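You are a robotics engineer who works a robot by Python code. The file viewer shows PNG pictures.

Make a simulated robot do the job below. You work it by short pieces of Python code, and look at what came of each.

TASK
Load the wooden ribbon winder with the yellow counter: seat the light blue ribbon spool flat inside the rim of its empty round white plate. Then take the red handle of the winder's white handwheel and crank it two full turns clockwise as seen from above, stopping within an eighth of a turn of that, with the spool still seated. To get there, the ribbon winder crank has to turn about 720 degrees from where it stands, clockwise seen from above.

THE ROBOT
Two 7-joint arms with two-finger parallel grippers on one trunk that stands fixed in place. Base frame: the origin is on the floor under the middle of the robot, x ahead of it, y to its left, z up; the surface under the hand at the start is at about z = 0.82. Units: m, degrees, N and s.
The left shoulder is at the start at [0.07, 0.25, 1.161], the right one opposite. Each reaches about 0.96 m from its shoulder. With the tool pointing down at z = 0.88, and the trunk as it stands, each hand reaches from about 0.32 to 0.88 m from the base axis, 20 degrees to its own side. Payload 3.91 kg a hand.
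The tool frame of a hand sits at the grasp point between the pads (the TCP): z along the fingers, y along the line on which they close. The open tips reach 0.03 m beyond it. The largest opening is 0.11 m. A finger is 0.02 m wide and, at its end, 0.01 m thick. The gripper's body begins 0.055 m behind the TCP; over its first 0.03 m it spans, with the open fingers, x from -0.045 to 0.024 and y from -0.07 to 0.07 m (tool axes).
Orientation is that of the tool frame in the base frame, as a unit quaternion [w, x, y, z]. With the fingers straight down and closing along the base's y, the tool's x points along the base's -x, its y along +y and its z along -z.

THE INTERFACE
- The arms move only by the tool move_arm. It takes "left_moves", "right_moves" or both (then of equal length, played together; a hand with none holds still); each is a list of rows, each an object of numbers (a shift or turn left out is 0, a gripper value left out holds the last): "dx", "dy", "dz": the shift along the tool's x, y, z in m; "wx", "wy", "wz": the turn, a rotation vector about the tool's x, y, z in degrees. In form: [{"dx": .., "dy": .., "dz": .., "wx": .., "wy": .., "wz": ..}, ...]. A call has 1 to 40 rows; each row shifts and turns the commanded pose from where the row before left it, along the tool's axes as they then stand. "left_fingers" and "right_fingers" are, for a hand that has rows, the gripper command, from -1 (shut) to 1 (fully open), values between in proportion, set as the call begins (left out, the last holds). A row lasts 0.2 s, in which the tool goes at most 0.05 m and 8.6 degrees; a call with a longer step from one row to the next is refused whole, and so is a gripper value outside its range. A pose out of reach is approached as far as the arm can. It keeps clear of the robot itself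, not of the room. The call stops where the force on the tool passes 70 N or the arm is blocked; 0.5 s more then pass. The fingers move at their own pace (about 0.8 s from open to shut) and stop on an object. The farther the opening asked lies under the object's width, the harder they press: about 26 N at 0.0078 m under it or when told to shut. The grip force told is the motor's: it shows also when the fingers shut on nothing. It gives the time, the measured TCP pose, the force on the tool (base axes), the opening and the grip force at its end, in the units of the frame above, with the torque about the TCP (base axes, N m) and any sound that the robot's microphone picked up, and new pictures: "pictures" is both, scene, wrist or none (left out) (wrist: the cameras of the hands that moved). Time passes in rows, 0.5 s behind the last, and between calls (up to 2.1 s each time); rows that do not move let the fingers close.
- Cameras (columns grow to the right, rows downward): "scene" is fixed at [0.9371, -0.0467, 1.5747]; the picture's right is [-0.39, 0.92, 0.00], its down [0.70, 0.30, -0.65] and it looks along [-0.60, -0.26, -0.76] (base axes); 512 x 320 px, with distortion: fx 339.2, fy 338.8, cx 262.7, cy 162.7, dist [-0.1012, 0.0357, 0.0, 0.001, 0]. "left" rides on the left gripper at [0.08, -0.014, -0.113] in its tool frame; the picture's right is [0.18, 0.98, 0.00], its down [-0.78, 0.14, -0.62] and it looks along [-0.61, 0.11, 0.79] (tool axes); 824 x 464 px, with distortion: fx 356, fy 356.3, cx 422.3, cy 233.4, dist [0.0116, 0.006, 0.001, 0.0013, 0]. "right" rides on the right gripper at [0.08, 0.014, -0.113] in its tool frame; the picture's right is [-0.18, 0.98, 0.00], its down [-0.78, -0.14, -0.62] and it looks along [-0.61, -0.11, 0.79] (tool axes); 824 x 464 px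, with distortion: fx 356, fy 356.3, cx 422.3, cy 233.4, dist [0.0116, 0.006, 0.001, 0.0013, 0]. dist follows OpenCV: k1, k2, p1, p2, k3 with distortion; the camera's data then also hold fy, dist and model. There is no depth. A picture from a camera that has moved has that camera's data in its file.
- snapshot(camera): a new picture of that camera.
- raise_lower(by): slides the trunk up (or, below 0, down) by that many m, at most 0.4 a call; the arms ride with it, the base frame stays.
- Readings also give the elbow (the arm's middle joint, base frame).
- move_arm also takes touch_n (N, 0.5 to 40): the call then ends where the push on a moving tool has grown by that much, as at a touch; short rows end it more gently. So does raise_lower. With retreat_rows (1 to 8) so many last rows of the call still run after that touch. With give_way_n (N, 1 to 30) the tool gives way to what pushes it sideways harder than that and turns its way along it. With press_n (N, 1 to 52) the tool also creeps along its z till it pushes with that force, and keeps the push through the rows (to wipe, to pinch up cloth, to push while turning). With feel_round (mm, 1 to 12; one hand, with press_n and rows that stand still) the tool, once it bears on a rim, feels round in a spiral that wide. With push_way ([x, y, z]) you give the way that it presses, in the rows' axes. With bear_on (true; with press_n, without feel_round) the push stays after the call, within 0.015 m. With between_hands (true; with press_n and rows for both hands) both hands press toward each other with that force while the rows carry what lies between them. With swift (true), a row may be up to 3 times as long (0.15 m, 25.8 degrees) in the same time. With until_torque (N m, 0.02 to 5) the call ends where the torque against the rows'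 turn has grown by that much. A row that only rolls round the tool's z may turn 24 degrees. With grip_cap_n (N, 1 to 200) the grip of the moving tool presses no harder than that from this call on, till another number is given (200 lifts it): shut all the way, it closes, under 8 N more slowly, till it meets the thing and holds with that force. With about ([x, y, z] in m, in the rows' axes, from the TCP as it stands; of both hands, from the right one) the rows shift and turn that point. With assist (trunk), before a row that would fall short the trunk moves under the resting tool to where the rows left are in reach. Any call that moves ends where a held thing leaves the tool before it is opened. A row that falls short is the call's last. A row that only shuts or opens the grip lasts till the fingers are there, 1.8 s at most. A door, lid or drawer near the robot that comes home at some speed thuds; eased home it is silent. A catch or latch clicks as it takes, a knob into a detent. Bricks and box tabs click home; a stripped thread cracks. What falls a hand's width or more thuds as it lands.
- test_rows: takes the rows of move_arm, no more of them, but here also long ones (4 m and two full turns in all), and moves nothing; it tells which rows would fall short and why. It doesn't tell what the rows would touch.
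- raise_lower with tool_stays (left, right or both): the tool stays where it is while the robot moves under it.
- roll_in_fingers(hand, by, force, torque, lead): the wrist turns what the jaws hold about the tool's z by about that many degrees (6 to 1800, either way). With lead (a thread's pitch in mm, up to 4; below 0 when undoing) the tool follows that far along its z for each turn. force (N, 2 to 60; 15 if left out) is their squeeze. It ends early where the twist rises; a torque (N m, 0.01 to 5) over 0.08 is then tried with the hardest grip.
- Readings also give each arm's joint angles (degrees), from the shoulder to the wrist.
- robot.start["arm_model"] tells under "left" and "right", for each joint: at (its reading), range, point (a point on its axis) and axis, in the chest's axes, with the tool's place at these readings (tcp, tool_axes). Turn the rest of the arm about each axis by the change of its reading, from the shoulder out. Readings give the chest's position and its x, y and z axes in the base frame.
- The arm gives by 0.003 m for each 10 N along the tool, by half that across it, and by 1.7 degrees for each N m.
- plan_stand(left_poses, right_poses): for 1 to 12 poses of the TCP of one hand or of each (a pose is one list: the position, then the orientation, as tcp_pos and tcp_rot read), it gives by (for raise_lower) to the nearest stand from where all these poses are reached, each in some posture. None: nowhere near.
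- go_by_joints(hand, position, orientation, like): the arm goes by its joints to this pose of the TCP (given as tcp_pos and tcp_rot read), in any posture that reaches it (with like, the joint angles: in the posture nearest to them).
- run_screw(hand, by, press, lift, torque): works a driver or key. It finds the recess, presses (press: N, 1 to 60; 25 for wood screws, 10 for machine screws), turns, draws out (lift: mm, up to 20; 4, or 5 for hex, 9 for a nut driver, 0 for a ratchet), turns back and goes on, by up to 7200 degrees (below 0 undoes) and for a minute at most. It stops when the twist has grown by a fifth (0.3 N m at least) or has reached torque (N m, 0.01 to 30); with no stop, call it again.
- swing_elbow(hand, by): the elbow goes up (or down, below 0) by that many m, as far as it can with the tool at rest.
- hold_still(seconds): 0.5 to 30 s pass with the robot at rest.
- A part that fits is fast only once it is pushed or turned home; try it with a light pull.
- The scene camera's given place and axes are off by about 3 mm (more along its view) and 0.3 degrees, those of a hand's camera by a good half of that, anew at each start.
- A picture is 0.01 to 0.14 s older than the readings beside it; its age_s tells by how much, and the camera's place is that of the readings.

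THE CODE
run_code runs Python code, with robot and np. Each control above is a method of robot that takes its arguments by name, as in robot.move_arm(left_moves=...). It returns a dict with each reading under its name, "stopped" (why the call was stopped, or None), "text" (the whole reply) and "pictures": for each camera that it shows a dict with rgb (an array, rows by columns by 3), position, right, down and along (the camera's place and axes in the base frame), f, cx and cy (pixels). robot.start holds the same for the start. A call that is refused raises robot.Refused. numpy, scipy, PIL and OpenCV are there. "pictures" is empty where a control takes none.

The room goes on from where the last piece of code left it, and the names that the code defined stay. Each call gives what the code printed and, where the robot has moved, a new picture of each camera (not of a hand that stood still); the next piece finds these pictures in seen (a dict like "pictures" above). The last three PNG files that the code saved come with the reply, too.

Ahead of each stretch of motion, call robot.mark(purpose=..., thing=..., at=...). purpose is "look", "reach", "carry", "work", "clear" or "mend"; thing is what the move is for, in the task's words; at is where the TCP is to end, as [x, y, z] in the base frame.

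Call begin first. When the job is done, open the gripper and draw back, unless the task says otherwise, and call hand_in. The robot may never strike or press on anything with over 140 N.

Request:
begin()

```text
The code runs in /workdir/runs/start0.
clock: 0.0
left_tcp_pos: [0.5771, -0.0197, 1.1539]
left_tcp_rot: [-0.001, 0.0, 1.0, 0.0]
left_force: [-0.1, -0.1, 0.1]
left_ft_torque: [-0.03, -0.02, 0.01]
left_gripper_width: 0.1099
left_gripper_force: 0.0
left_joint angles: [99.2, 12.1, -74.6, 84.1, -82.6, 107.9, -105.6]
left_elbow: [0.4578, 0.3127, 1.227]
right_tcp_pos: [0.4653, -0.488, 1.1653]
right_tcp_rot: [-0.001, 0.0, 1.0, 0.0]
right_force: [0.0, 0.5, 0.2]
right_ft_torque: [-0.01, -0.02, 0.0]
right_gripper_width: 0.1102
right_gripper_force: 0.1
right_joint angles: [107.9, 78.2, -79.8, 105.7, -78.3, 115.3, -149.6]
right_elbow: [0.1623, -0.6369, 1.1944]
trunk travel left (down, up): [-0.596, 0.344]
chest position: [0.0044, -0.0014, 1.1612]
chest axes: [[1.0, 0.0, -0.0036], [0.0, 1.0, 0.0018], [0.0036, -0.0018, 1.0]]
at 0 s; pictures: scene, right, left
```

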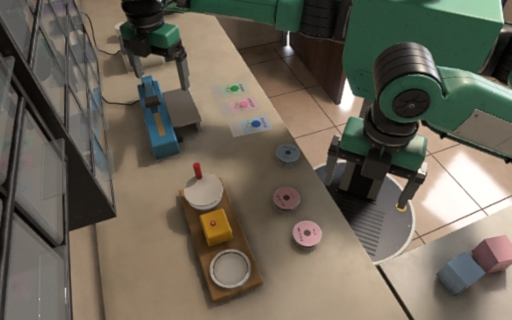

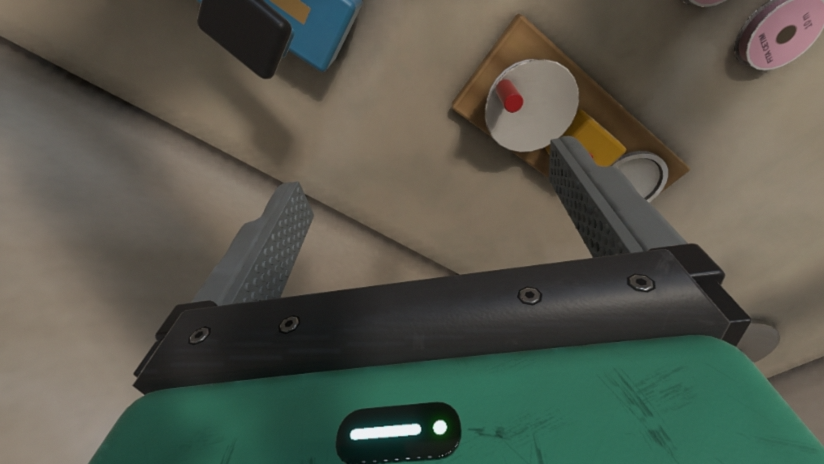

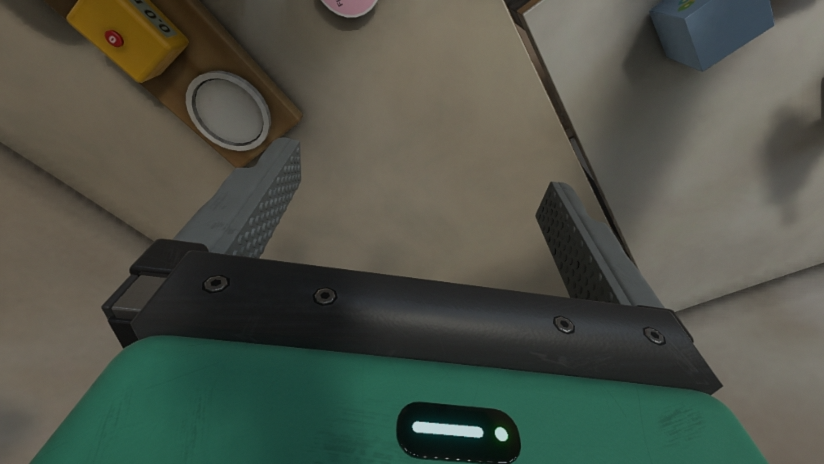

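```python
import cv2, os
from PIL import Image
print(robot.start.keys())
for k,v in robot.start['pictures'].items():
    print(k,{a:(b if a!='rgb' else b.shape) for a,b in v.items()})
print(robot.start['arm_model'])
P0=robot.start['pictures']
def crop(p,box,s,name):
    im=Image.fromarray(p['rgb'] if isinstance(p,dict) else p).crop(box)
    im=im.resize((im.width*s,im.height*s),Image.BICUBIC); im.save(name)
crop(P0['scene'],(160,130,340,310),6,'a.png')
crop(P0['scene'],(0,0,512,320),3,'b.png')
crop(P0['right'],(430,0,824,230),4,'c.png')
print(os.listdir('.'))
```

```text
dict_keys(['stopped', 'text', 'clock', 'left_tcp_pos', 'left_tcp_rot', 'left_force', 'left_ft_torque', 'left_gripper_width', 'left_gripper_force', 'left_joint angles', 'left_elbow', 'right_tcp_pos', 'right_tcp_rot', 'right_force', 'right_ft_torque', 'right_gripper_width', 'right_gripper_force', 'right_joint angles', 'right_elbow', 'trunk travel left (down, up)', 'chest position', 'chest axes', 'pictures', 'arm_model'])
scene {'position': array([ 0.9371, -0.0467,  1.5747]), 'right': array([-0.3938,  0.9192,  0.    ]), 'down': array([ 0.6997,  0.2997, -0.6486]), 'along': array([-0.5962, -0.2554, -0.7612]), 'f': 339.2, 'cx': 262.7, 'cy': 162.7, 'fy': 338.8, 'dist': array([-0.1012,  0.0357,  0.    ,  0.001 ,  0.    ]), 'model': 'radial', 'age_s': 0.03, 'rgb': (320, 512, 3)}
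right {'position': array([ 0.3873, -0.4744,  1.2788]), 'right': array([0.1787, 0.9839, 0.0016]), 'down': array([ 0.7754, -0.1419,  0.6152]), 'along': array([ 0.6056, -0.1087, -0.7883]), 'f': 356.0, 'cx': 422.3, 'cy': 233.4, 'fy': 356.3, 'dist': array([0.0116, 0.006 , 0.001 , 0.0013, 0.    ]), 'model': 'radial', 'age_s': 0.044, 'rgb': (464, 824, 3)}
left {'position': array([ 0.5007, -0.0339,  1.2658]), 'right': array([-0.1788,  0.9839,  0.0017]), 'down': array([0.7755, 0.1398, 0.6157]), 'along': array([ 0.6054,  0.1114, -0.788 ]), 'f': 356.0, 'cx': 422.3, 'cy': 233.4, 'fy': 356.3, 'dist': array([0.0116, 0.006 , 0.001 , 0.0013, 0.    ]), 'model': 'radial', 'age_s': 0.022, 'rgb': (464, 824, 3)}
{'left': {'at': [99.18, 12.09, -74.6, 84.08, -82.61, 107.92, -105.63], 'range': [[-66.0, 170.0], [-23.0, 147.0], [-147.0, 147.0], [2.0, 144.0], [-164.0, 164.0], [-115.0, 115.0], [-172.0, 172.0]], 'point': [[0.0658, 0.1765, 0.0003], [0.0658, 0.2521, 0.0001], [0.1815, 0.2772, 0.0192], [0.4548, 0.3171, 0.0697], [0.5038, 0.2148, 0.1092], [0.5678, -0.0155, 0.1875], [0.5682, -0.0157, 0.1325]], 'axis': [[0.0, -1.0, 0.0018], [-0.1632, 0.0018, 0.9866], [-0.9647, -0.2097, -0.1592], [0.2122, -0.2614, -0.9416], [-0.2545, 0.9155, -0.3115], [0.963, 0.2695, 0.0055], [-0.0064, 0.0025, 1.0]], 'slides': [False, False, False, False, False, False, False], 'tcp': [0.569, -0.016, -0.0025], 'tool_axes': [[-1.0, -0.0001, -0.0064], [-0.0001, 1.0, -0.0025], [0.0064, -0.0025, -1.0]]}, 'right': {'at': [107.85, 78.19, -79.81, 105.67, -78.27, 115.34, -149.56], 'range': [[-66.0, 170.0], [-23.0, 147.0], [-147.0, 147.0], [2.0, 144.0], [-164.0, 164.0], [-115.0, 115.0], [-172.0, 172.0]], 'point': [[0.0658, -0.1723, 0.0009], [0.0658, -0.2479, 0.001], [0.0891, -0.3654, 0.0088], [0.1608, -0.6353, 0.0364], [0.2612, -0.5987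, 0.0913], [0.4565, -0.4832, 0.1999], [0.4569, -0.4834, 0.1449]], 'axis': [[0.0, -1.0, 0.0018], [0.3101, -0.0017, -0.9507], [0.1946, -0.9787, 0.0652], [-0.4698, -0.0346, 0.8821], [0.7765, 0.4591, 0.4316], [-0.5067, 0.8621, -0.0055], [0.0063, -0.0027, -1.0]], 'slides': [False, False, False, False, False, False, False], 'tcp': [0.4577, -0.4837, 0.0099], 'tool_axes': [[-1.0, -0.0001, -0.0063], [0.0, 1.0, -0.0027], [0.0063, -0.0027, -1.0]]}}
['now.json', '.link', '.new', 'a.png', '.mark', 'c.png', '.shown', 'printed.txt', 'pics', 'b.png']
at 0 s; pictures: a.png, b.png, c.png
```

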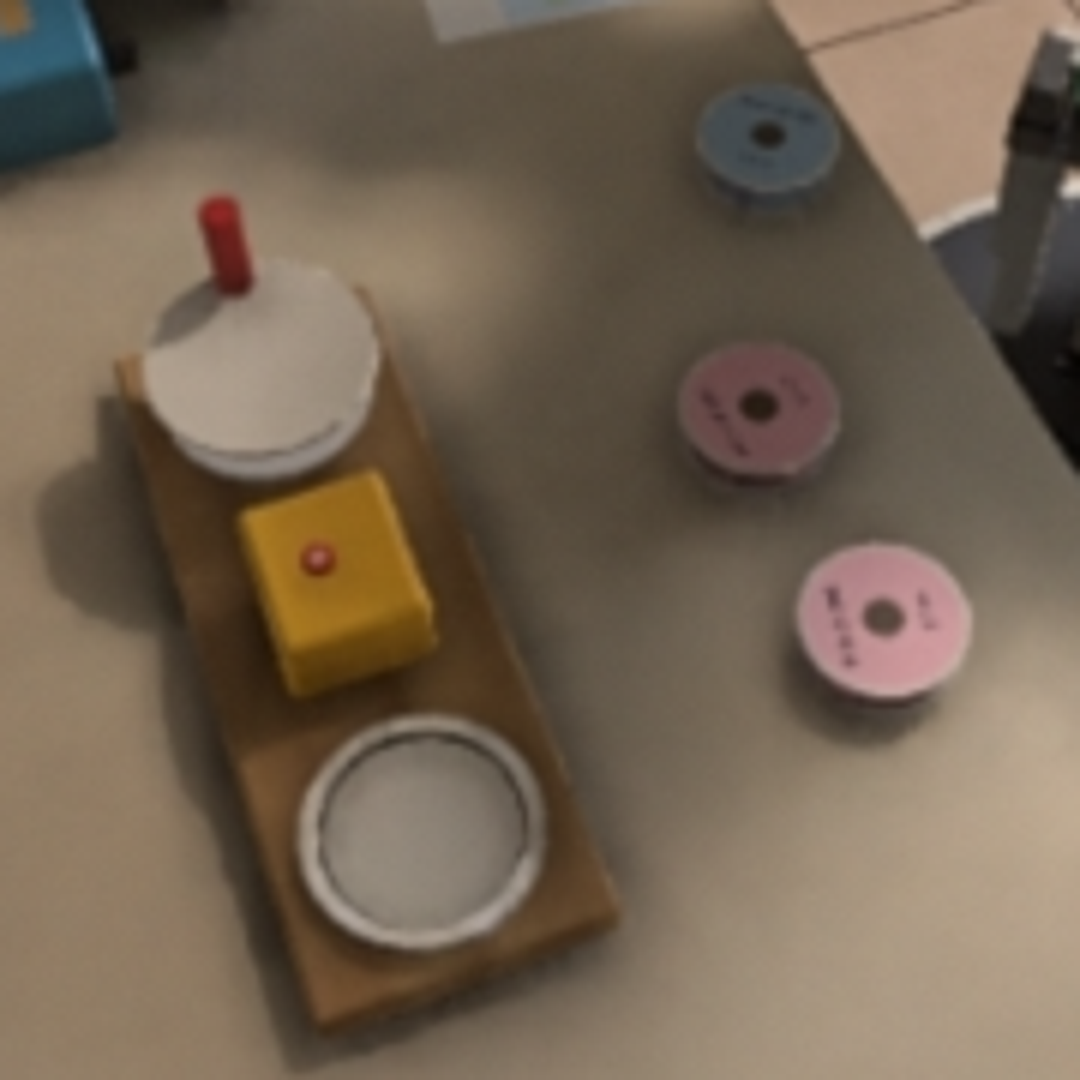

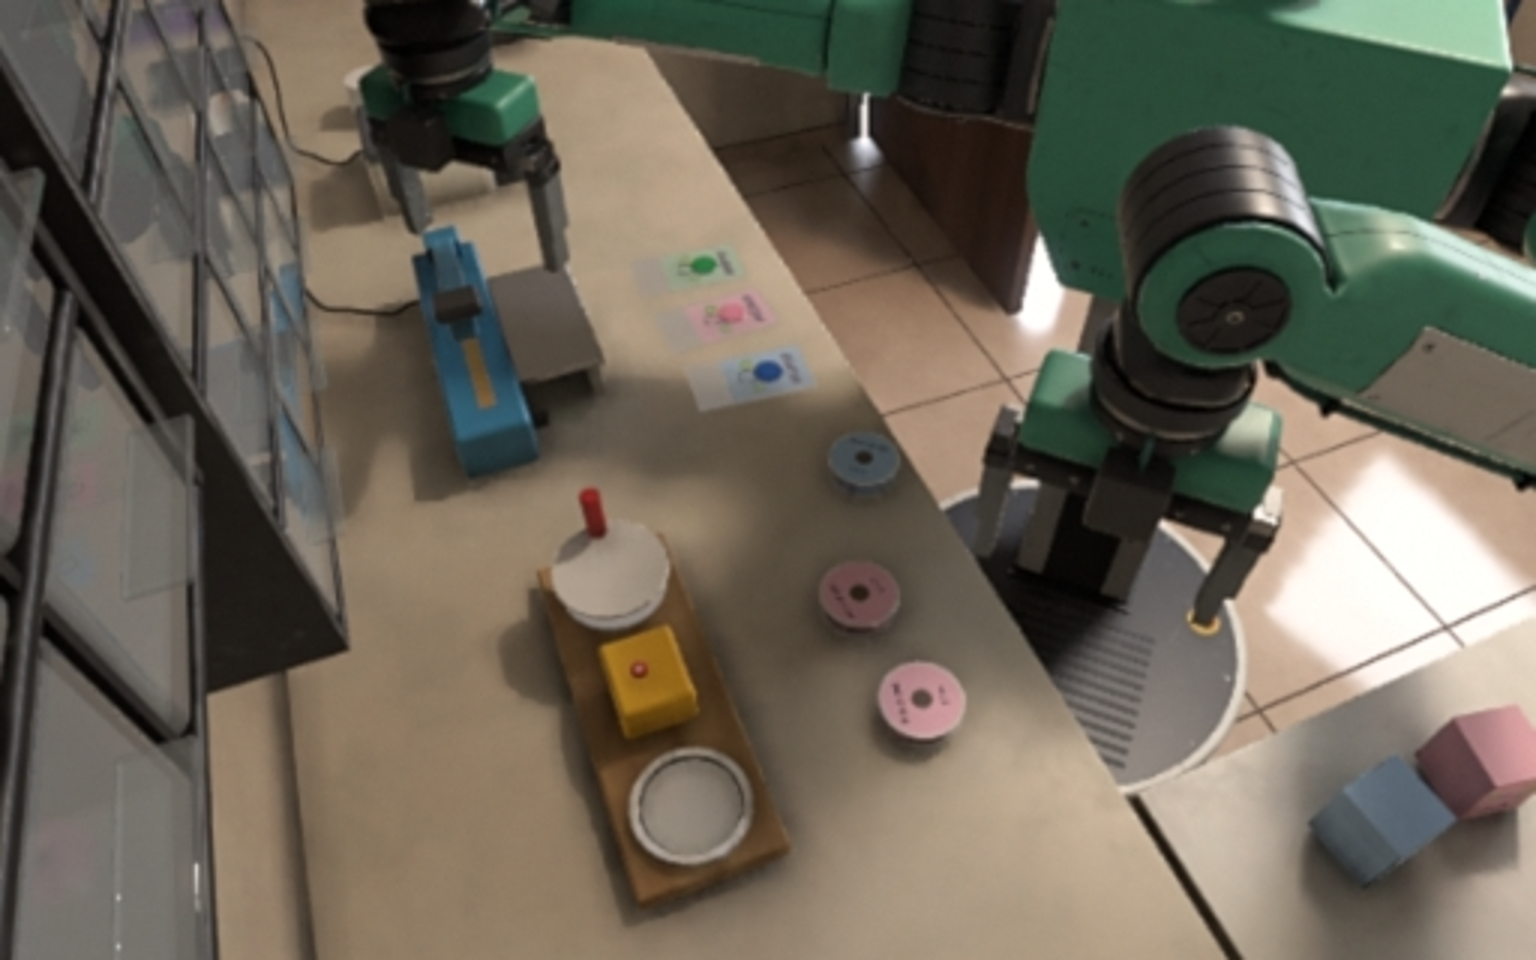

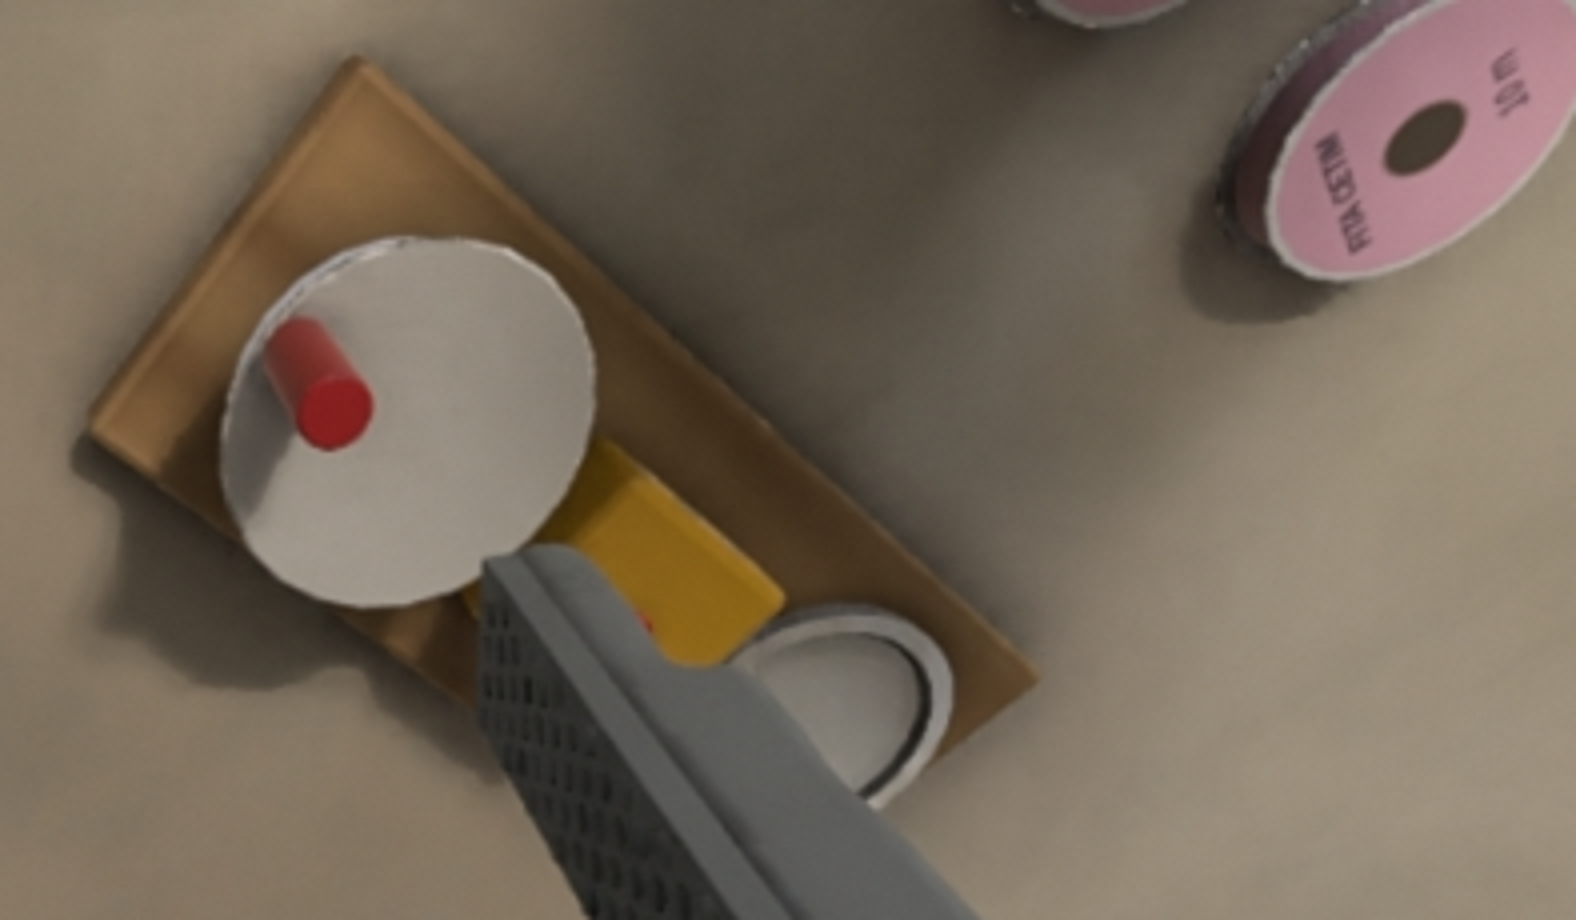

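```python
from scipy.spatial.transform import Rotation as Rot
from scipy.optimize import least_squares
np.set_printoptions(precision=4,suppress=True)
def Kof(p): return np.array([[p['f'],0,p['cx']],[0,p['fy'],p['cy']],[0,0,1.]])
def Rof(p):
    R=np.array([p['right'],p['down'],p['along']]); u,s,vt=np.linalg.svd(R); return u@vt
def ray(p,uv):
    n=cv2.undistortPointsIter(np.array([[uv]],float),Kof(p),np.array(p['dist']),None,None,(3,50,1e-9))[0,0] if hasattr(cv2,'undistortPointsIter') else cv2.undistortPoints(np.array([[uv]],float),Kof(p),np.array(p['dist']))[0,0]
    d=Rof(p).T@np.array([n[0],n[1],1]); return np.array(p['position']),d/np.linalg.norm(d)
def onz(p,uv,z):
    o,d=ray(p,uv); return o+d*(z-o[2])/d[2]
def proj(p,X):
    X=np.atleast_2d(X); c=(X-p['position'])@Rof(p).T
    return cv2.projectPoints(c.astype(float),np.zeros(3),np.zeros(3),Kof(p),np.array(p['dist']))[0][:,0]
def tri(obs):
    A=np.zeros((3,3));b=np.zeros(3);rs=[]
    for p,uv in obs:
        o,d=ray(p,uv);M=np.eye(3)-np.outer(d,d);A+=M;b+=M@o;rs.append((o,M))
    X=np.linalg.solve(A,b); return X,[round(float(np.linalg.norm(M@(X-o))),4) for o,M in rs]
def unc(box,s,xy): return (box[0]+(xy[0]+.5)/s-.5, box[1]+(xy[1]+.5)/s-.5)
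def avg(cam,n=6):
    ps=[robot.snapshot(camera=cam)['pictures'][cam] for i in range(n)]
    p=dict(ps[-1]); p['rgb']=np.mean([q['rgb'].astype(float) for q in ps],0).round().astype(np.uint8); return p
S0=avg('scene');R0=avg('right',3);L0=avg('left',3)
sa=lambda xy:(S0,unc((160,130),6,xy)); rc=lambda xy:(R0,unc((430,0),4,xy))
print('handle top',tri([sa((219,209)),rc((334,412))]))
print('pink',tri([sa((883,617)),rc((1425,138))]))
print('board c1',tri([sa((365,287)),rc((358,62))]))
print('board c2',tri([sa((116,362)),rc((92,432))]))
print('board c3',tri([sa((616,912)),rc((1038,682))]))
crop(L0,(30,0,400,200),4,'a.png')
crop(S0,(260,130,340,260),9,'b.png')
crop(S0,(170,150,280,310),7,'c.png')
```

```text
handle top (array([ 0.5097, -0.409 ,  0.9395]), [0.0008, 0.0008])
pink (array([ 0.5266, -0.1069,  0.8431]), [0.0004, 0.0004])
board c1 (array([ 0.4554, -0.3812,  0.8373]), [0.0011, 0.0011])
board c2 (array([ 0.5385, -0.4629,  0.8396]), [0.0008, 0.0008])
board c3 (array([ 0.6808, -0.1584,  0.8411]), [0.0007, 0.0007])
at 0 s; pictures: a.png, b.png, c.png
```

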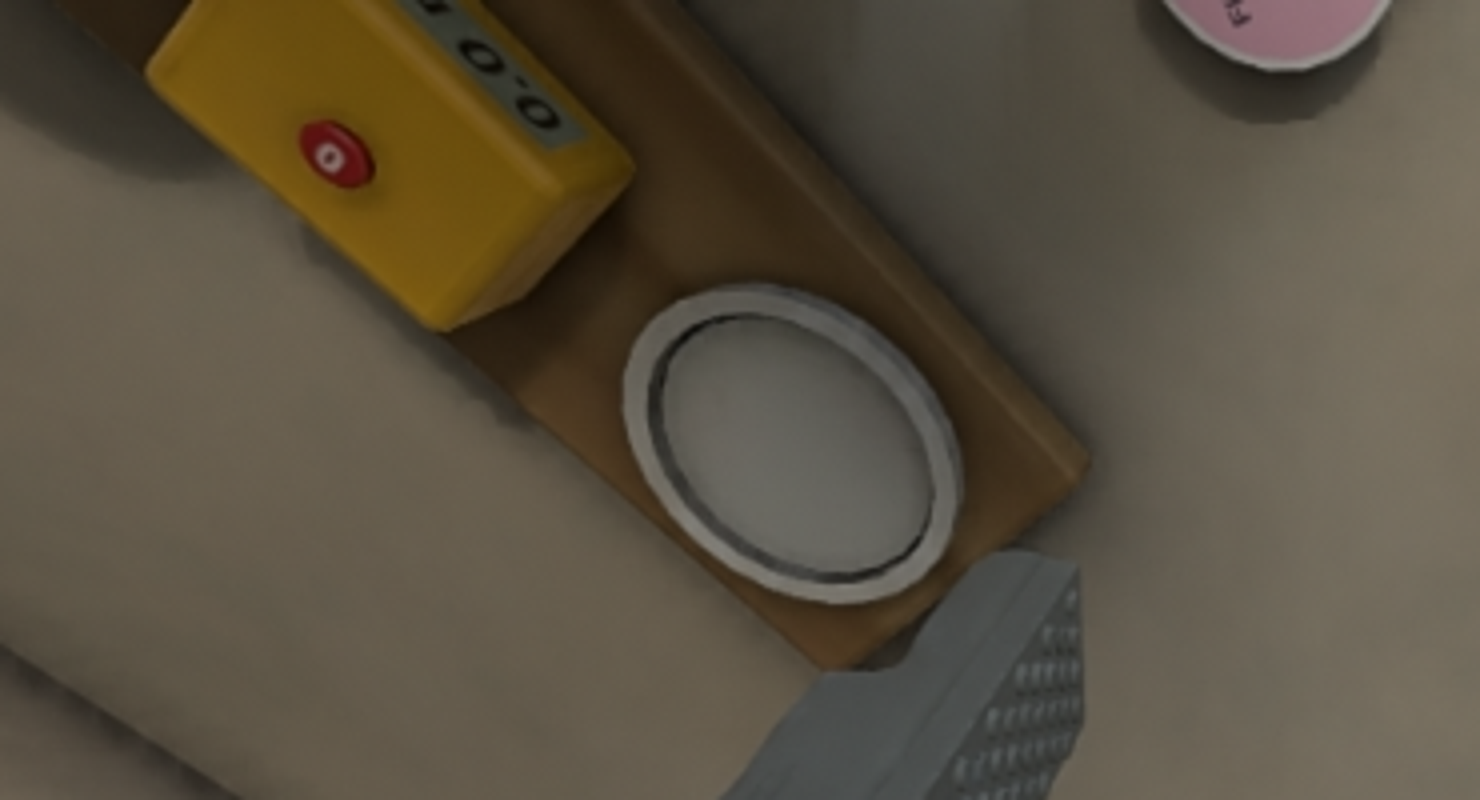

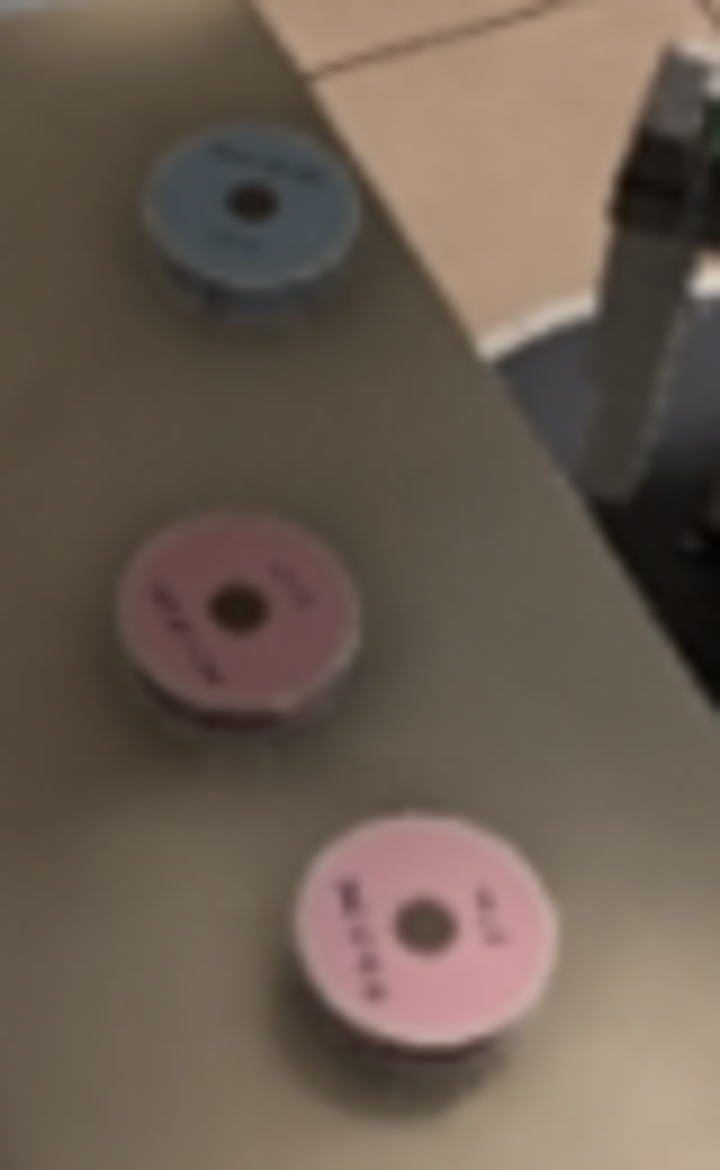

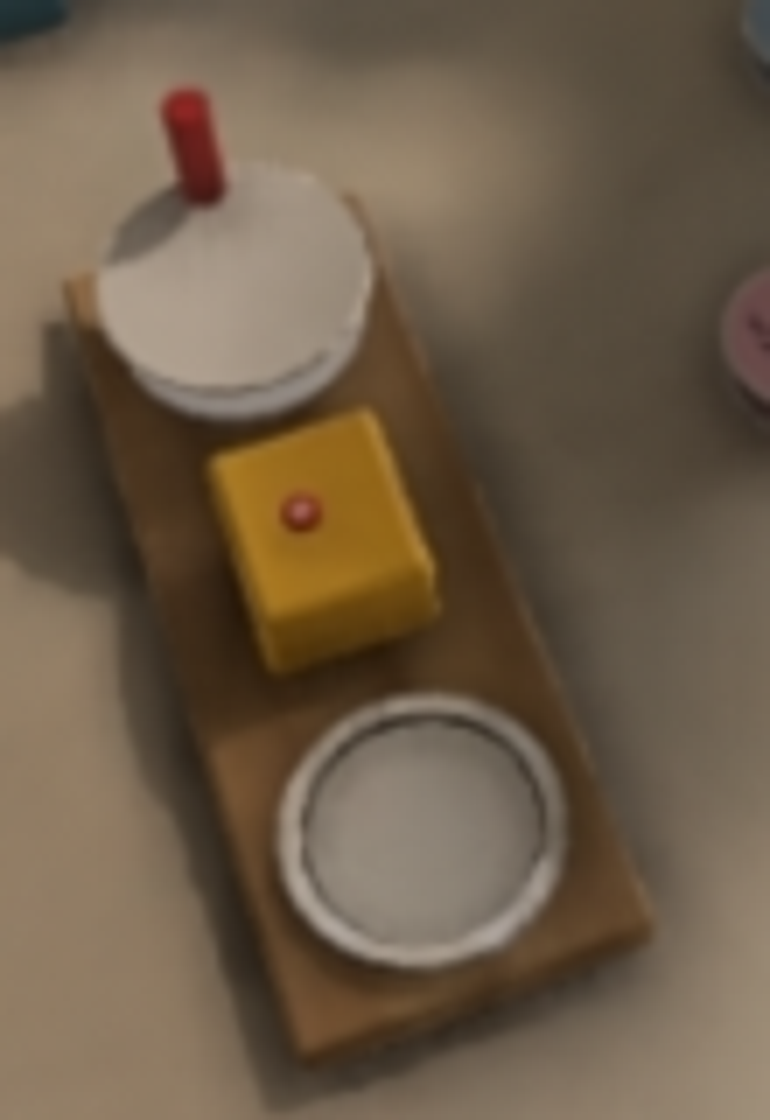

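```python
la=lambda xy:(L0,unc((30,0),4,xy)); sb=lambda xy:(S0,unc((260,130),9,xy)); sc=lambda xy:(S0,unc((170,150),7,xy))
def fitc(obs,x0,z=None):
    def res(x):
        zz=x[2] if z is None else z
        return [np.linalg.norm(onz(p,uv,zz)[:2]-x[:2])-x[3] for p,uv in obs]+[1e-6*(x[2]-x0[2])]
    r=least_squares(res,x0); x=r.x.copy()
    if z is not None: x[2]=z
    return x,round(float(np.std(r.fun)),5)
print('button',tri([sc((301,508)),la((331,158))]))
print('c3',tri([sa((616,912)),rc((1038,682)),la((1088,465))]))
rim_in=[sc(q) for q in [(430,713),(302,838),(548,822),(420,946),(340,745),(515,750),(340,918),(510,908)]]+[la(q) for q in [(735,312),(647,400),(670,340),(830,584),(935,490),(910,555),(700,520),(860,368)]]+[rc(q) for q in [(850,633),(932,700),(900,770),(790,643),(910,655)]]
print('rim in',fitc(rim_in,[.68,-.23,.85,.04]))
rim_out=[sc(q) for q in [(430,692),(279,840),(567,822),(325,730),(530,735)]]+[la(q) for q in [(623,400),(835,604),(925,570),(680,532),(650,322)]]+[rc(q) for q in [(953,695),(920,772)]]
print('rim out',fitc(rim_out,[.68,-.23,.85,.04]))
wheel=[sc(q) for q in [(270,163),(372,265),(99,285),(230,388),(135,208),(345,200),(320,358),(140,360)]]+[rc(q) for q in [(450,238),(596,390),(370,607),(222,460),(550,285),(555,505),(260,560),(470,580)]]
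print('wheel',fitc(wheel,[.54,-.38,.89,.05]))
pink=[sb(q) for q in [(422,813),(295,928),(558,933),(432,1047),(330,850),(520,850),(335,1012),(520,1015)]]+[rc(q) for q in [(1266,215),(1335,281),(1460,238),(1560,140),(1320,90),(1400,20)]]
print('pink',fitc(pink,[.53,-.1,.84,.04]))
blue=[sb(q) for q in [(252,122),(143,205),(360,208),(255,291),(175,146),(330,148),(175,265),(330,267)]]
for z in (.838,.843,.848): print('blue',fitc(blue,[.33,-.25,.84,.04],z), onz(*sb((252,202)),z))
print('handle base',onz(*sc((204,188)),.895),onz(*rc((300,350)),.895))
# table edge and cabinet
for q in [(650,55),(880,410),(1120,790)]: print('edge',onz(S0,unc((0,0),3,q),.82))
```

```text
button (array([ 0.6148, -0.309 ,  0.8895]), [0.0031, 0.0031])
c3 (array([ 0.6806, -0.1551,  0.8368]), [0.0037, 0.0033, 0.0053])
rim in (array([ 0.6843, -0.2339,  0.8495,  0.039 ]), 0.00219)
rim out (array([ 0.6848, -0.2342,  0.8483,  0.0468]), 0.00246)
wheel (array([ 0.5377, -0.3807,  0.8904,  0.0492]), 0.00103)
pink (array([ 0.5263, -0.1062,  0.8423,  0.0354]), 0.0006)
blue (array([ 0.2944, -0.2427,  0.838 ,  0.0363]), 0.00074) [ 0.2934 -0.2431  0.838 ]
blue (array([ 0.2988, -0.2414,  0.843 ,  0.0361]), 0.00073) [ 0.2978 -0.2418  0.843 ]
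blue (array([ 0.3031, -0.2401,  0.848 ,  0.0358]), 0.00073) [ 0.3022 -0.2405  0.848 ]
handle base [ 0.5115 -0.4069  0.895 ] [ 0.5087 -0.4094  0.895 ]
edge [-0.3972 -0.858   0.82  ]
edge [ 0.2087 -0.2554  0.82  ]
edge [0.5304 0.0631 0.82  ]
at 0 s; pictures: none, as the robot has not moved
```

```python
r=robot.snapshot(camera='right'); print(r['text']); print(R0['position'],L0['position'])
n=np.array([.7071,-.7071,0])
for q in [(285,680),(315,955)]: X=onz(S0,unc((0,0),3,q),.82); print('back',X,X@n)
for q in [(0,37),(455,273)]: X=onz(R0,q,.82); print('back',X,X@n)
for z in (.9,1.0,1.1,1.2): X=onz(S0,unc((0,0),3,(347,649)),z); print('cab',X,X@n)
print('dark pink',onz(*sb((239,608)),.843))
def qR(q): return Rot.from_quat([q[1],q[2],q[3],q[0]])
def Rq(R): q=R.as_quat(); return [q[3],q[0],q[1],q[2]]
DOWN=Rot.from_matrix(np.diag([-1.,1,-1]))
def yaw(a): return Rot.from_euler('z',a,degrees=True)*DOWN
def rows_from(p0,R0_,poses):
    rows=[];p=np.array(p0,float);R=R0_
    for q,Q in poses:
        d=R.inv().apply(np.array(q)-p); w=(R.inv()*Q).as_rotvec(degrees=True)
        rows.append(dict(dx=float(d[0]),dy=float(d[1]),dz=float(d[2]),wx=float(w[0]),wy=float(w[1]),wz=float(w[2]))); p=np.array(q,float);R=Q
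    return rows
def bez(pts,t):
    pts=[np.array(p,float) for p in pts]
    while len(pts)>1: pts=[a+(b-a)*t for a,b in zip(pts,pts[1:])]
    return pts[0]
def path(pts,Ra,Rb,N):
    T=np.linspace(0,1,400);C=np.array([bez(pts,t) for t in T]);s=np.r_[0,np.cumsum(np.linalg.norm(np.diff(C,axis=0),axis=1))];s/=s[-1]
    w=(Ra.inv()*Rb).as_rotvec();out=[]
    for i in range(1,N+1):
        e=.5-.5*np.cos(np.pi*i/N); out.append((bez(pts,np.interp(e,s,T)),Ra*Rot.from_rotvec(w*e)))
    return out
st=robot.start
p0=np.array(st['right_tcp_pos']);Q0=qR(st['right_tcp_rot'])
for a in (0,20,45,-20):
    poses=[([.298,-.242,.94],yaw(a)),([.298,-.242,.858],yaw(a)),([.298,-.242,.96],yaw(a)),([.684,-.234,.96],yaw(a)),([.684,-.234,.88],yaw(a)),([.684,-.234,1.0],yaw(a)),([.51,-.409,1.0],yaw(a)),([.51,-.409,.93],yaw(a)),([.578,-.38,.93],yaw(a))]
    print(a,robot.test_rows(right_moves=rows_from(p0,Q0,poses))['text'])
```

```text
taken
[ 0.3873 -0.4744  1.2788] [ 0.5007 -0.0339  1.2658]
back [ 0.7156 -0.6139  0.82  ] 0.9400802719616226
back [ 0.8873 -0.4406  0.82  ] 0.9389513000873614
back [ 0.3805 -0.9524  0.82  ] 0.9425316122967963
back [ 0.8386 -0.4962  0.82  ] 0.9438283753580664
cab [ 0.6964 -0.5266  0.9   ] 0.8648410311629225
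cab [ 0.7321 -0.4555  1.    ] 0.8397638040748949
cab [ 0.7678 -0.3844  1.1   ] 0.8146865769868672
cab [ 0.8034 -0.3132  1.2   ] 0.7896093498988396
dark pink [ 0.4486 -0.1895  0.843 ]
0 right hand would fall short: row 1, 2, 3, 4 (row 1: joint 4 at its end (1 is at the shoulder); short by 0.093 m and 0.0 degrees; another posture of the arm reaches the last pose; with assist the robot looks for a place from which the rows are in reach)
20 right hand would fall short: row 1, 2, 3, 4 (row 1: joint 4 at its end (1 is at the shoulder); short by 0.093 m and 6.0 degrees; another posture of the arm reaches the last pose; with assist the robot looks for a place from which the rows are in reach)
45 right hand would fall short: row 1, 2, 3, 4, 5, 6, 7, 8, 9 (row 1: joint 4 at its end (1 is at the shoulder); short by 0.093 m and 12.0 degrees; another posture of the arm reaches the last pose; with assist the robot looks for a place from which the rows are in reach)
-20 right hand would fall short: row 1, 2, 3, 4 (row 1: joint 4 at its end (1 is at the shoulder); short by 0.093 m and 6.0 degrees; another posture of the arm reaches the last pose; with assist the robot looks for a place from which the rows are in reach)
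at 0 s; pictures: scene
```

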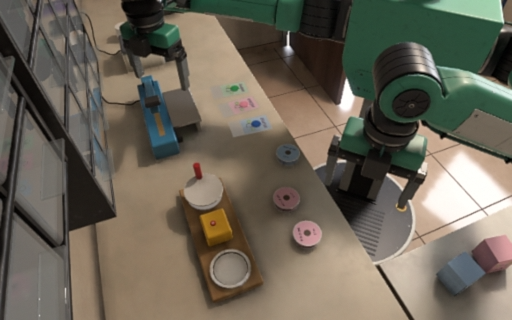

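```python
pl=np.array(st['left_tcp_pos']);Ql=qR(st['left_tcp_rot'])
for a,b in ((0,0),(-45,0),(-45,-45),(-90,-90),(-60,-90),(-90,-135),(-135,-135),(0,45)):
    poses=[([.298,-.242,.96],yaw(a)),([.298,-.242,.858],yaw(a)),([.298,-.242,.94],yaw(a)),([.684,-.234,.96],yaw(b)),([.684,-.234,.88],yaw(b)),([.684,-.234,1.0],yaw(b))]
    print('L',a,b,robot.test_rows(left_moves=rows_from(pl,Ql,poses))['text'])
for a in (0,45,-45):
    poses=[([.51,-.409,1.02],yaw(a)),([.51,-.409,.93],yaw(a))]+[([.538+.04*np.cos(t),-.381+.04*np.sin(t),.93],yaw(a)) for t in np.radians(np.arange(225,-136,-30))]
    print('R crank',a,robot.test_rows(right_moves=rows_from(p0,Q0,poses))['text'])
for a in (0,45):
    print(robot.plan_stand(right_poses=[list(p)+Rq(yaw(a)) for p in ([.298,-.242,.95],[.298,-.242,.858],[.684,-.234,.96],[.684,-.234,.88],[.51,-.409,1.0],[.578,-.38,.93])])['text'])
```

```text
L 0 0 left hand would fall short: row 4, 5, 6 (row 4: joint 2 at its end (1 is at the shoulder); short by 0.043 m and 0.0 degrees; no clear posture reaches the last pose from here; it does with the tool turned by [0.0, -30.0, 0.0] degrees about the base axes; with assist the robot looks for a place from which the rows are in reach)
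L -45 0 left hand would fall short: row 4, 5, 6 (row 4: joint 2 at its end (1 is at the shoulder); short by 0.043 m and 5.0 degrees; no clear posture reaches the last pose from here; it does with the tool turned by [0.0, -30.0, 0.0] degrees about the base axes; with assist the robot looks for a place from which the rows are in reach)
L -45 -45 left hand would fall short: row 4, 5, 6 (row 4: joint 2 at its end (1 is at the shoulder); short by 0.043 m and 0.0 degrees; no clear posture reaches the last pose from here; it does with the tool turned by [0.0, -30.0, 0.0] degrees about the base axes; with assist the robot looks for a place from which the rows are in reach)
L -90 -90 left hand would fall short: row 4, 5, 6 (row 4: joint 7 at its end (1 is at the shoulder); short by 0.262 m and 0.0 degrees; no clear posture reaches the last pose from here; it does with the tool turned by [0.0, -30.0, 0.0] degrees about the base axes; with assist the robot looks for a place from which the rows are in reach)
L -60 -90 left hand would fall short: row 4, 5, 6 (row 4: joint 7 at its end (1 is at the shoulder); short by 0.174 m and 13.0 degrees; no clear posture reaches the last pose from here; it does with the tool turned by [0.0, -30.0, 0.0] degrees about the base axes; with assist the robot looks for a place from which the rows are in reach)
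L -90 -135 left hand would fall short: row 4, 5, 6 (row 4: joint 7 at its end (1 is at the shoulder); short by 0.315 m and 37.0 degrees; no clear posture reaches the last pose from here; it does with the tool turned by [0.0, -30.0, 0.0] degrees about the base axes; with assist the robot looks for a place from which the rows are in reach)
L -135 -135 left hand would fall short: row 1, 2, 3, 4, 5, 6 (row 1: joint 7 at its end (1 is at the shoulder); short by 0.102 m and 34.0 degrees; no clear posture reaches the last pose from here; it does with the tool turned by [0.0, -30.0, 0.0] degrees about the base axes; with assist the robot looks for a place from which the rows are in reach)
L 0 45 left hand would fall short: row 4, 5, 6 (row 4: joint 2 at its end (1 is at the shoulder); short by 0.043 m and 5.0 degrees; no clear posture reaches the last pose from here; it does with the tool turned by [-21.0, -21.0, 0.0] degrees about the base axes; with assist the robot looks for a place from which the rows are in reach)
R crank 0 every row is in reach
R crank 45 right hand would fall short: row 1, 2, 3, 4, 5, 6, 7, 8, 9, 10, 11, 12, 13, 14, 15 (row 1: joint 7 at its end (1 is at the shoulder); short by 0.062 m and 16.0 degrees; another posture of the arm reaches the last pose; with assist the robot looks for a place from which the rows are in reach)
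R crank -45 every row is in reach
by: 0.2
by: 0.2
at 0 s; pictures: scene
```

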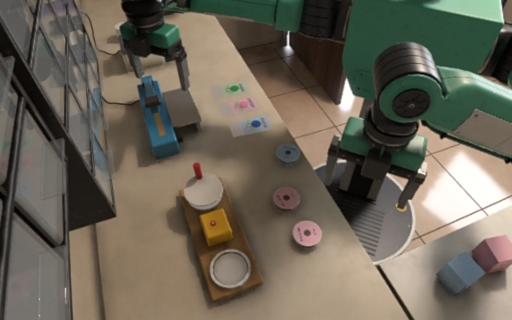

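```python
for q,z in [((256,618),.885),((432,565),.885),((275,672),.838),((440,612),.838),((210,462),.885),((372,410),.885)]: print(onz(*sc(q),z))
robot.mark(purpose='reach',thing='light blue ribbon spool',at=[.298,-.242,.859])
r=robot.raise_lower(by=0.24,tool_stays='both'); print(r['text'])
p0=np.array(r['right_tcp_pos']);Q0=qR(r['right_tcp_rot'])
for a in (0,20,45):
    poses=[([.298,-.242,.94],yaw(a)),([.298,-.242,.858],yaw(a)),([.298,-.242,.93],yaw(a)),([.684,-.234,.96],yaw(a)),([.684,-.234,.88],yaw(a)),([.684,-.234,1.0],yaw(a)),([.51,-.409,1.0],yaw(0)),([.51,-.409,.93],yaw(0)),([.578,-.38,.93],yaw(0))]
    print(a,robot.test_rows(right_moves=rows_from(p0,Q0,poses))['text'])
```

```text
[ 0.6528 -0.3077  0.885 ]
[ 0.6127 -0.2641  0.885 ]
[ 0.6489 -0.3096  0.838 ]
[ 0.6059 -0.2682  0.838 ]
[ 0.6074 -0.3508  0.885 ]
[ 0.5669 -0.3099  0.885 ]
clock: 4.1
left_tcp_pos: [0.5772, -0.0204, 1.1526]
left_tcp_rot: [-0.001, 0.0, 1.0, 0.0]
left_force: [0.0, -0.5, -0.3]
left_ft_torque: [0.0, -0.02, 0.01]
left_gripper_width: 0.1099
left_gripper_force: 0.1
left_joint angles: [81.4, 14.9, -86.7, 90.1, -98.4, 91.1, -105.2]
left_elbow: [0.4565, 0.3333, 1.3414]
right_tcp_pos: [0.4661, -0.488, 1.1641]
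right_tcp_rot: [-0.001, 0.0, 1.0, 0.0]
right_force: [0.4, 0.2, 0.0]
right_ft_torque: [-0.02, 0.02, 0.0]
right_gripper_width: 0.1102
right_gripper_force: 0.1
right_joint angles: [89.3, 84.2, -95.7, 112.9, -92.6, 84.0, -151.2]
right_elbow: [0.1273, -0.647, 1.3934]
trunk travel left (down, up): [-0.836, 0.104]
chest position: [0.005, -0.0027, 1.3977]
chest axes: [[1.0, 0.0, -0.0035], [0.0, 1.0, 0.0018], [0.0035, -0.0018, 1.0]]
0 every row is in reach
20 every row is in reach
45 right hand would fall short: row 4, 5, 6, 7 (row 4: joint 7 at its end (1 is at the shoulder); short by 0.076 m and 0.0 degrees; another posture of the arm reaches the last pose; with assist the robot looks for a place from which the rows are in reach)
at 4 s; pictures: scene
```

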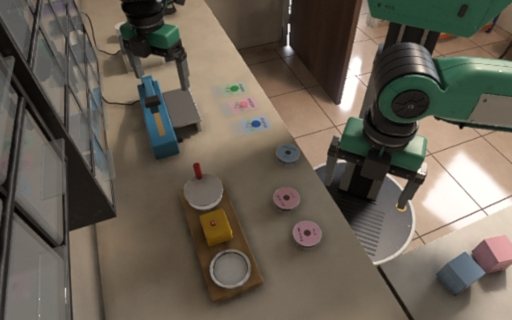

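```python
robot.mark(purpose='reach',thing='light blue ribbon spool',at=[.298,-.242,.859])
tgt=np.array([.298,-.242,.915])
rows=rows_from(p0,Q0,path([p0,[.298,-.242,1.0],tgt],Q0,yaw(0),15))
t=robot.test_rows(right_moves=rows)['text'];print(t)
if 'every row' in t:
    r=robot.move_arm(right_moves=rows); print(r['text'])
```

```text
every row is in reach
clock: 8.2
left_tcp_pos: [0.5783, -0.0199, 1.1524]
left_tcp_rot: [-0.001, 0.0, 1.0, 0.0]
left_force: [0.4, 0.0, 0.6]
left_ft_torque: [-0.01, -0.01, -0.02]
left_gripper_width: 0.1099
left_gripper_force: 0.0
left_joint angles: [81.3, 14.8, -86.8, 90.0, -98.5, 91.0, -105.1]
left_elbow: [0.458, 0.332, 1.3422]
right_tcp_pos: [0.2973, -0.2401, 0.9157]
right_tcp_rot: [-0.001, 0.0, 1.0, 0.0]
right_force: [-0.3, 0.8, 0.0]
right_ft_torque: [0.01, 0.01, 0.01]
right_gripper_width: 0.1102
right_gripper_force: 0.0
right_joint angles: [56.8, 56.6, -112.3, 128.9, -139.5, 67.2, -93.2]
right_elbow: [0.2667, -0.5757, 1.2638]
right joints allow a turn about the tool's z of: [320.0, -100.0]
trunk travel left (down, up): [-0.836, 0.104]
chest position: [0.0049, -0.001, 1.4]
chest axes: [[1.0, 0.0, -0.0036], [0.0, 1.0, 0.0011], [0.0036, -0.0011, 1.0]]
at 8 s; pictures: scene, right
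```

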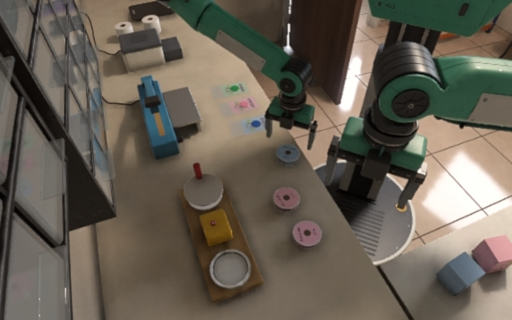

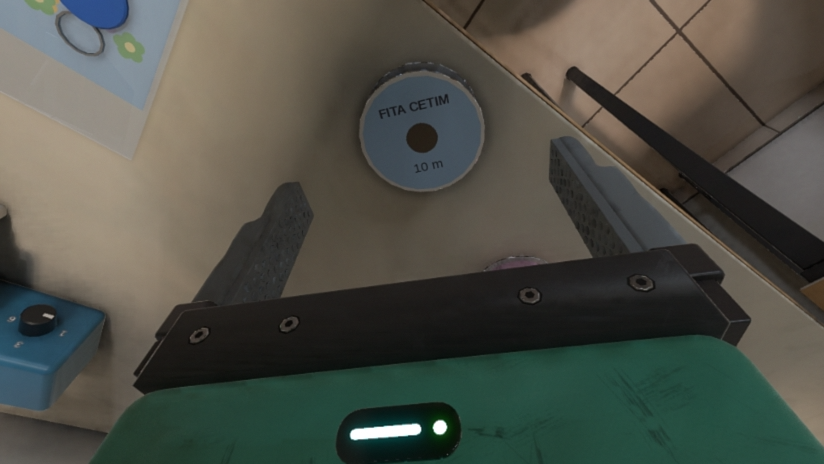

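```python
R1=avg('right',3); print(R1['position'],R1['along'])
crop(R1,(340,45,510,205),6,'a.png')
print(tri([sb((252,202)),(R1,(422,137.5))]))
for z in (.838,.842,.846): print(onz(R1,(422,137.5),z))
print('bag corner',tri([(S0,unc((0,0),3,(699,410))),(R1,(132,159))]))
```

```text
[ 0.2189 -0.2267  1.0308] [ 0.6043 -0.1072 -0.7896]
(array([ 0.2971, -0.2413,  0.8422]), [0.0007, 0.0007])
[ 0.2987 -0.2409  0.838 ]
[ 0.297  -0.2406  0.842 ]
[ 0.2954 -0.2403  0.846 ]
bag corner (array([ 0.2866, -0.4265,  0.8228]), [0.0013, 0.0013])
at 8 s; pictures: a.png
```

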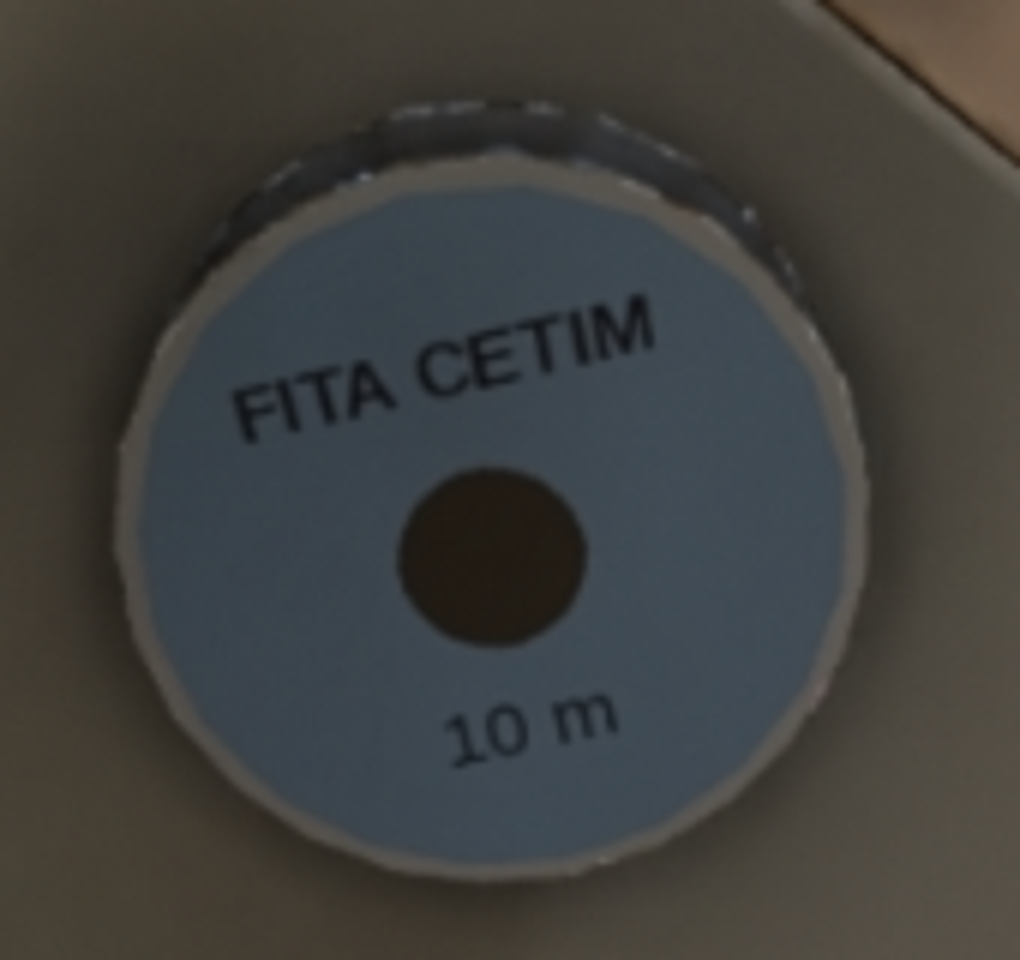

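```python
ra=lambda xy:(R1,unc((340,45),6,xy))
top=[ra(q) for q in [(503,150),(115,520),(869,500),(490,883),(190,735),(780,760),(215,275),(790,295),(330,850),(650,848)]]
x,e=fitc(top,[.297,-.24,.842,.036],.842);print(x,e)
for q in [(470,101),(600,112),(690,160),(300,160)]:
    f=least_squares(lambda z:[np.linalg.norm(onz(*ra(q),z[0])[:2]-x[:2])-x[3]],[.82]);print('bottom z',f.x)
# finger tips
tc=np.array(r['right_tcp_pos'])
for uv,y in [((299,182),-.055),((313,212),-.055),((552,139),.055),((549,178),.055)]:
    o,d=ray(R1,uv);X=o+d*(tc[1]+y-o[1])/d[1];print('tip',X-tc)
# rim depth from the left picture and right picture
for obs,fl in ((rim_in[8:16],[la((664,420)),la((715,515)),la((835,571))]),):
    c,e=fitc(obs,[.68,-.23,.85,.04],.85);print(c,e)
    for p,uv in fl: print(least_squares(lambda z:[np.linalg.norm(onz(p,uv,z[0])[:2]-c[:2])-c[3]],[.845]).x)
print('S+R',fitc(rim_in[:8]+rim_in[16:],[.68,-.23,.85,.04]),'S+L',fitc(rim_in[:16],[.68,-.23,.85,.04]))
L1=avg('left',3);print(L1['position'],L1['along']);crop(L1,(170,55,290,165),8,'a.png')
```

```text
[ 0.2971 -0.2407  0.842   0.0348] 0.0002
bottom z [0.8228]
bottom z [0.821]
bottom z [0.8231]
bottom z [0.824]
tip [-0.0095 -0.055  -0.0254]
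tip [ 0.0074 -0.055  -0.026 ]
tip [-0.0113  0.055  -0.0226]
tip [ 0.0077  0.055  -0.0243]
[ 0.6863 -0.2311  0.85    0.0392] 0.00074
[0.8411]
[0.8423]
[0.8407]
S+R (array([ 0.6827, -0.2359,  0.8502,  0.039 ]), 0.00075) S+L (array([ 0.6843, -0.2318,  0.8538,  0.039 ]), 0.00191)
[ 0.5    -0.0348  1.2658] [ 0.6039  0.1117 -0.7892]
at 8 s; pictures: a.png
```

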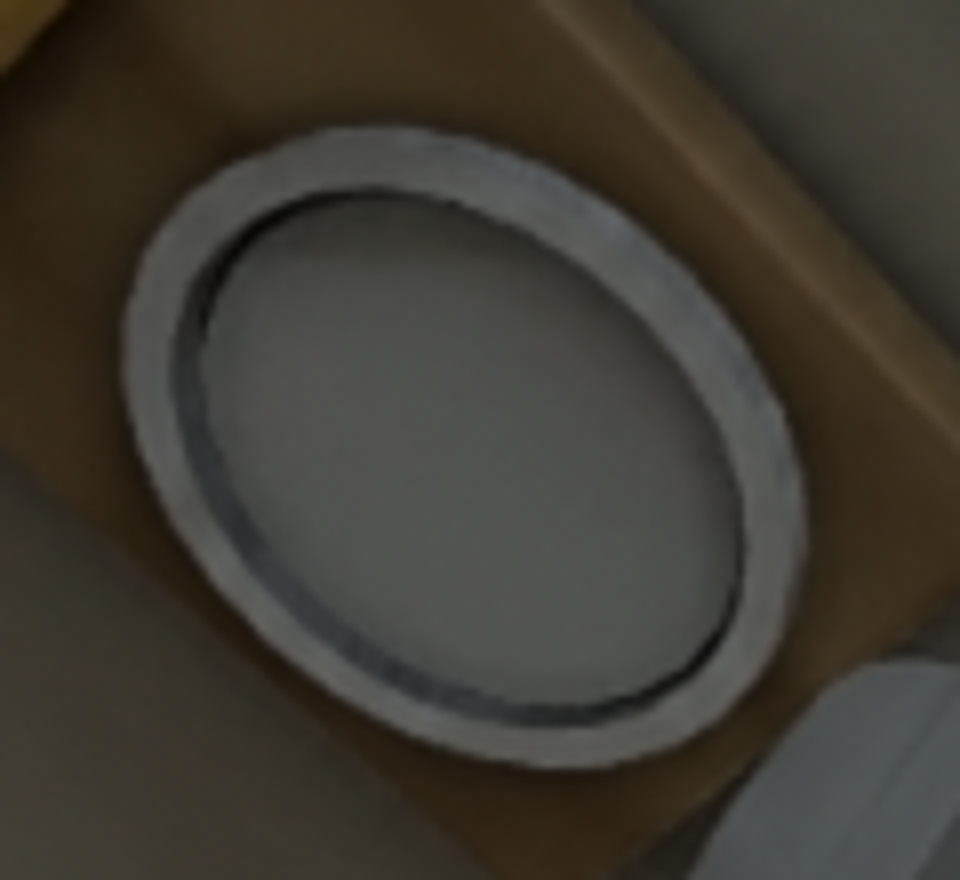

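```python
def here(): return np.array(r['right_tcp_pos'])
def show(r):
    print({k:r[k] for k in r if k in('stopped','clock') or (k.startswith('right') and 'elbow' not in k)})
    print([l for l in r['text'].split('\n') if not l.startswith(('left_','right_','chest','trunk','clock'))])
Q=yaw(0)
g=np.array([.2972,-.2408,.856])
robot.mark(purpose='reach',thing='light blue ribbon spool',at=g.tolist())
r=robot.move_arm(right_moves=rows_from(here(),Q,path([here(),g],Q,Q,6)),right_fingers=0.7); show(r)
if r['stopped'] is None and np.linalg.norm(here()-g)<.003:
    r=robot.move_arm(right_moves=[{}],right_fingers=-1,grip_cap_n=16); show(r)
```

```text
{'stopped': None, 'clock': 9.7, 'right_tcp_pos': [0.2972, -0.2415, 0.8567], 'right_tcp_rot': [-0.001, 0.0, 1.0, 0.001], 'right_force': [0.3, 0.7, 0.7], 'right_ft_torque': [-0.03, 0.03, -0.02], 'right_gripper_width': 0.0938, 'right_gripper_force': 0.1, 'right_joint angles': [51.6, 53.1, -113.1, 120.4, -143.4, 61.9, -93.1], "right joints allow a turn about the tool's z of": [320.0, -100.0]}
["right joints allow a turn about the tool's z of: [320.0, -100.0]"]
{'stopped': None, 'clock': 11.3, 'right_tcp_pos': [0.2979, -0.243, 0.8571], 'right_tcp_rot': [0.0, 0.0, 1.0, 0.001], 'right_force': [-0.7, 0.0, 0.6], 'right_mean force': [-0.05, -0.07, 0.2], 'right_ft_torque': [-0.01, -0.01, 0.03], 'right_gripper_width': 0.0689, 'right_gripper_force': 15.1, 'right_joint angles': [51.6, 53.2, -113.1, 120.6, -143.7, 61.8, -93.1], "right joints allow a turn about the tool's z of": [320.0, -100.0]}
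["right joints allow a turn about the tool's z of: [320.0, -100.0]"]
at 11 s; pictures: scene, right
```

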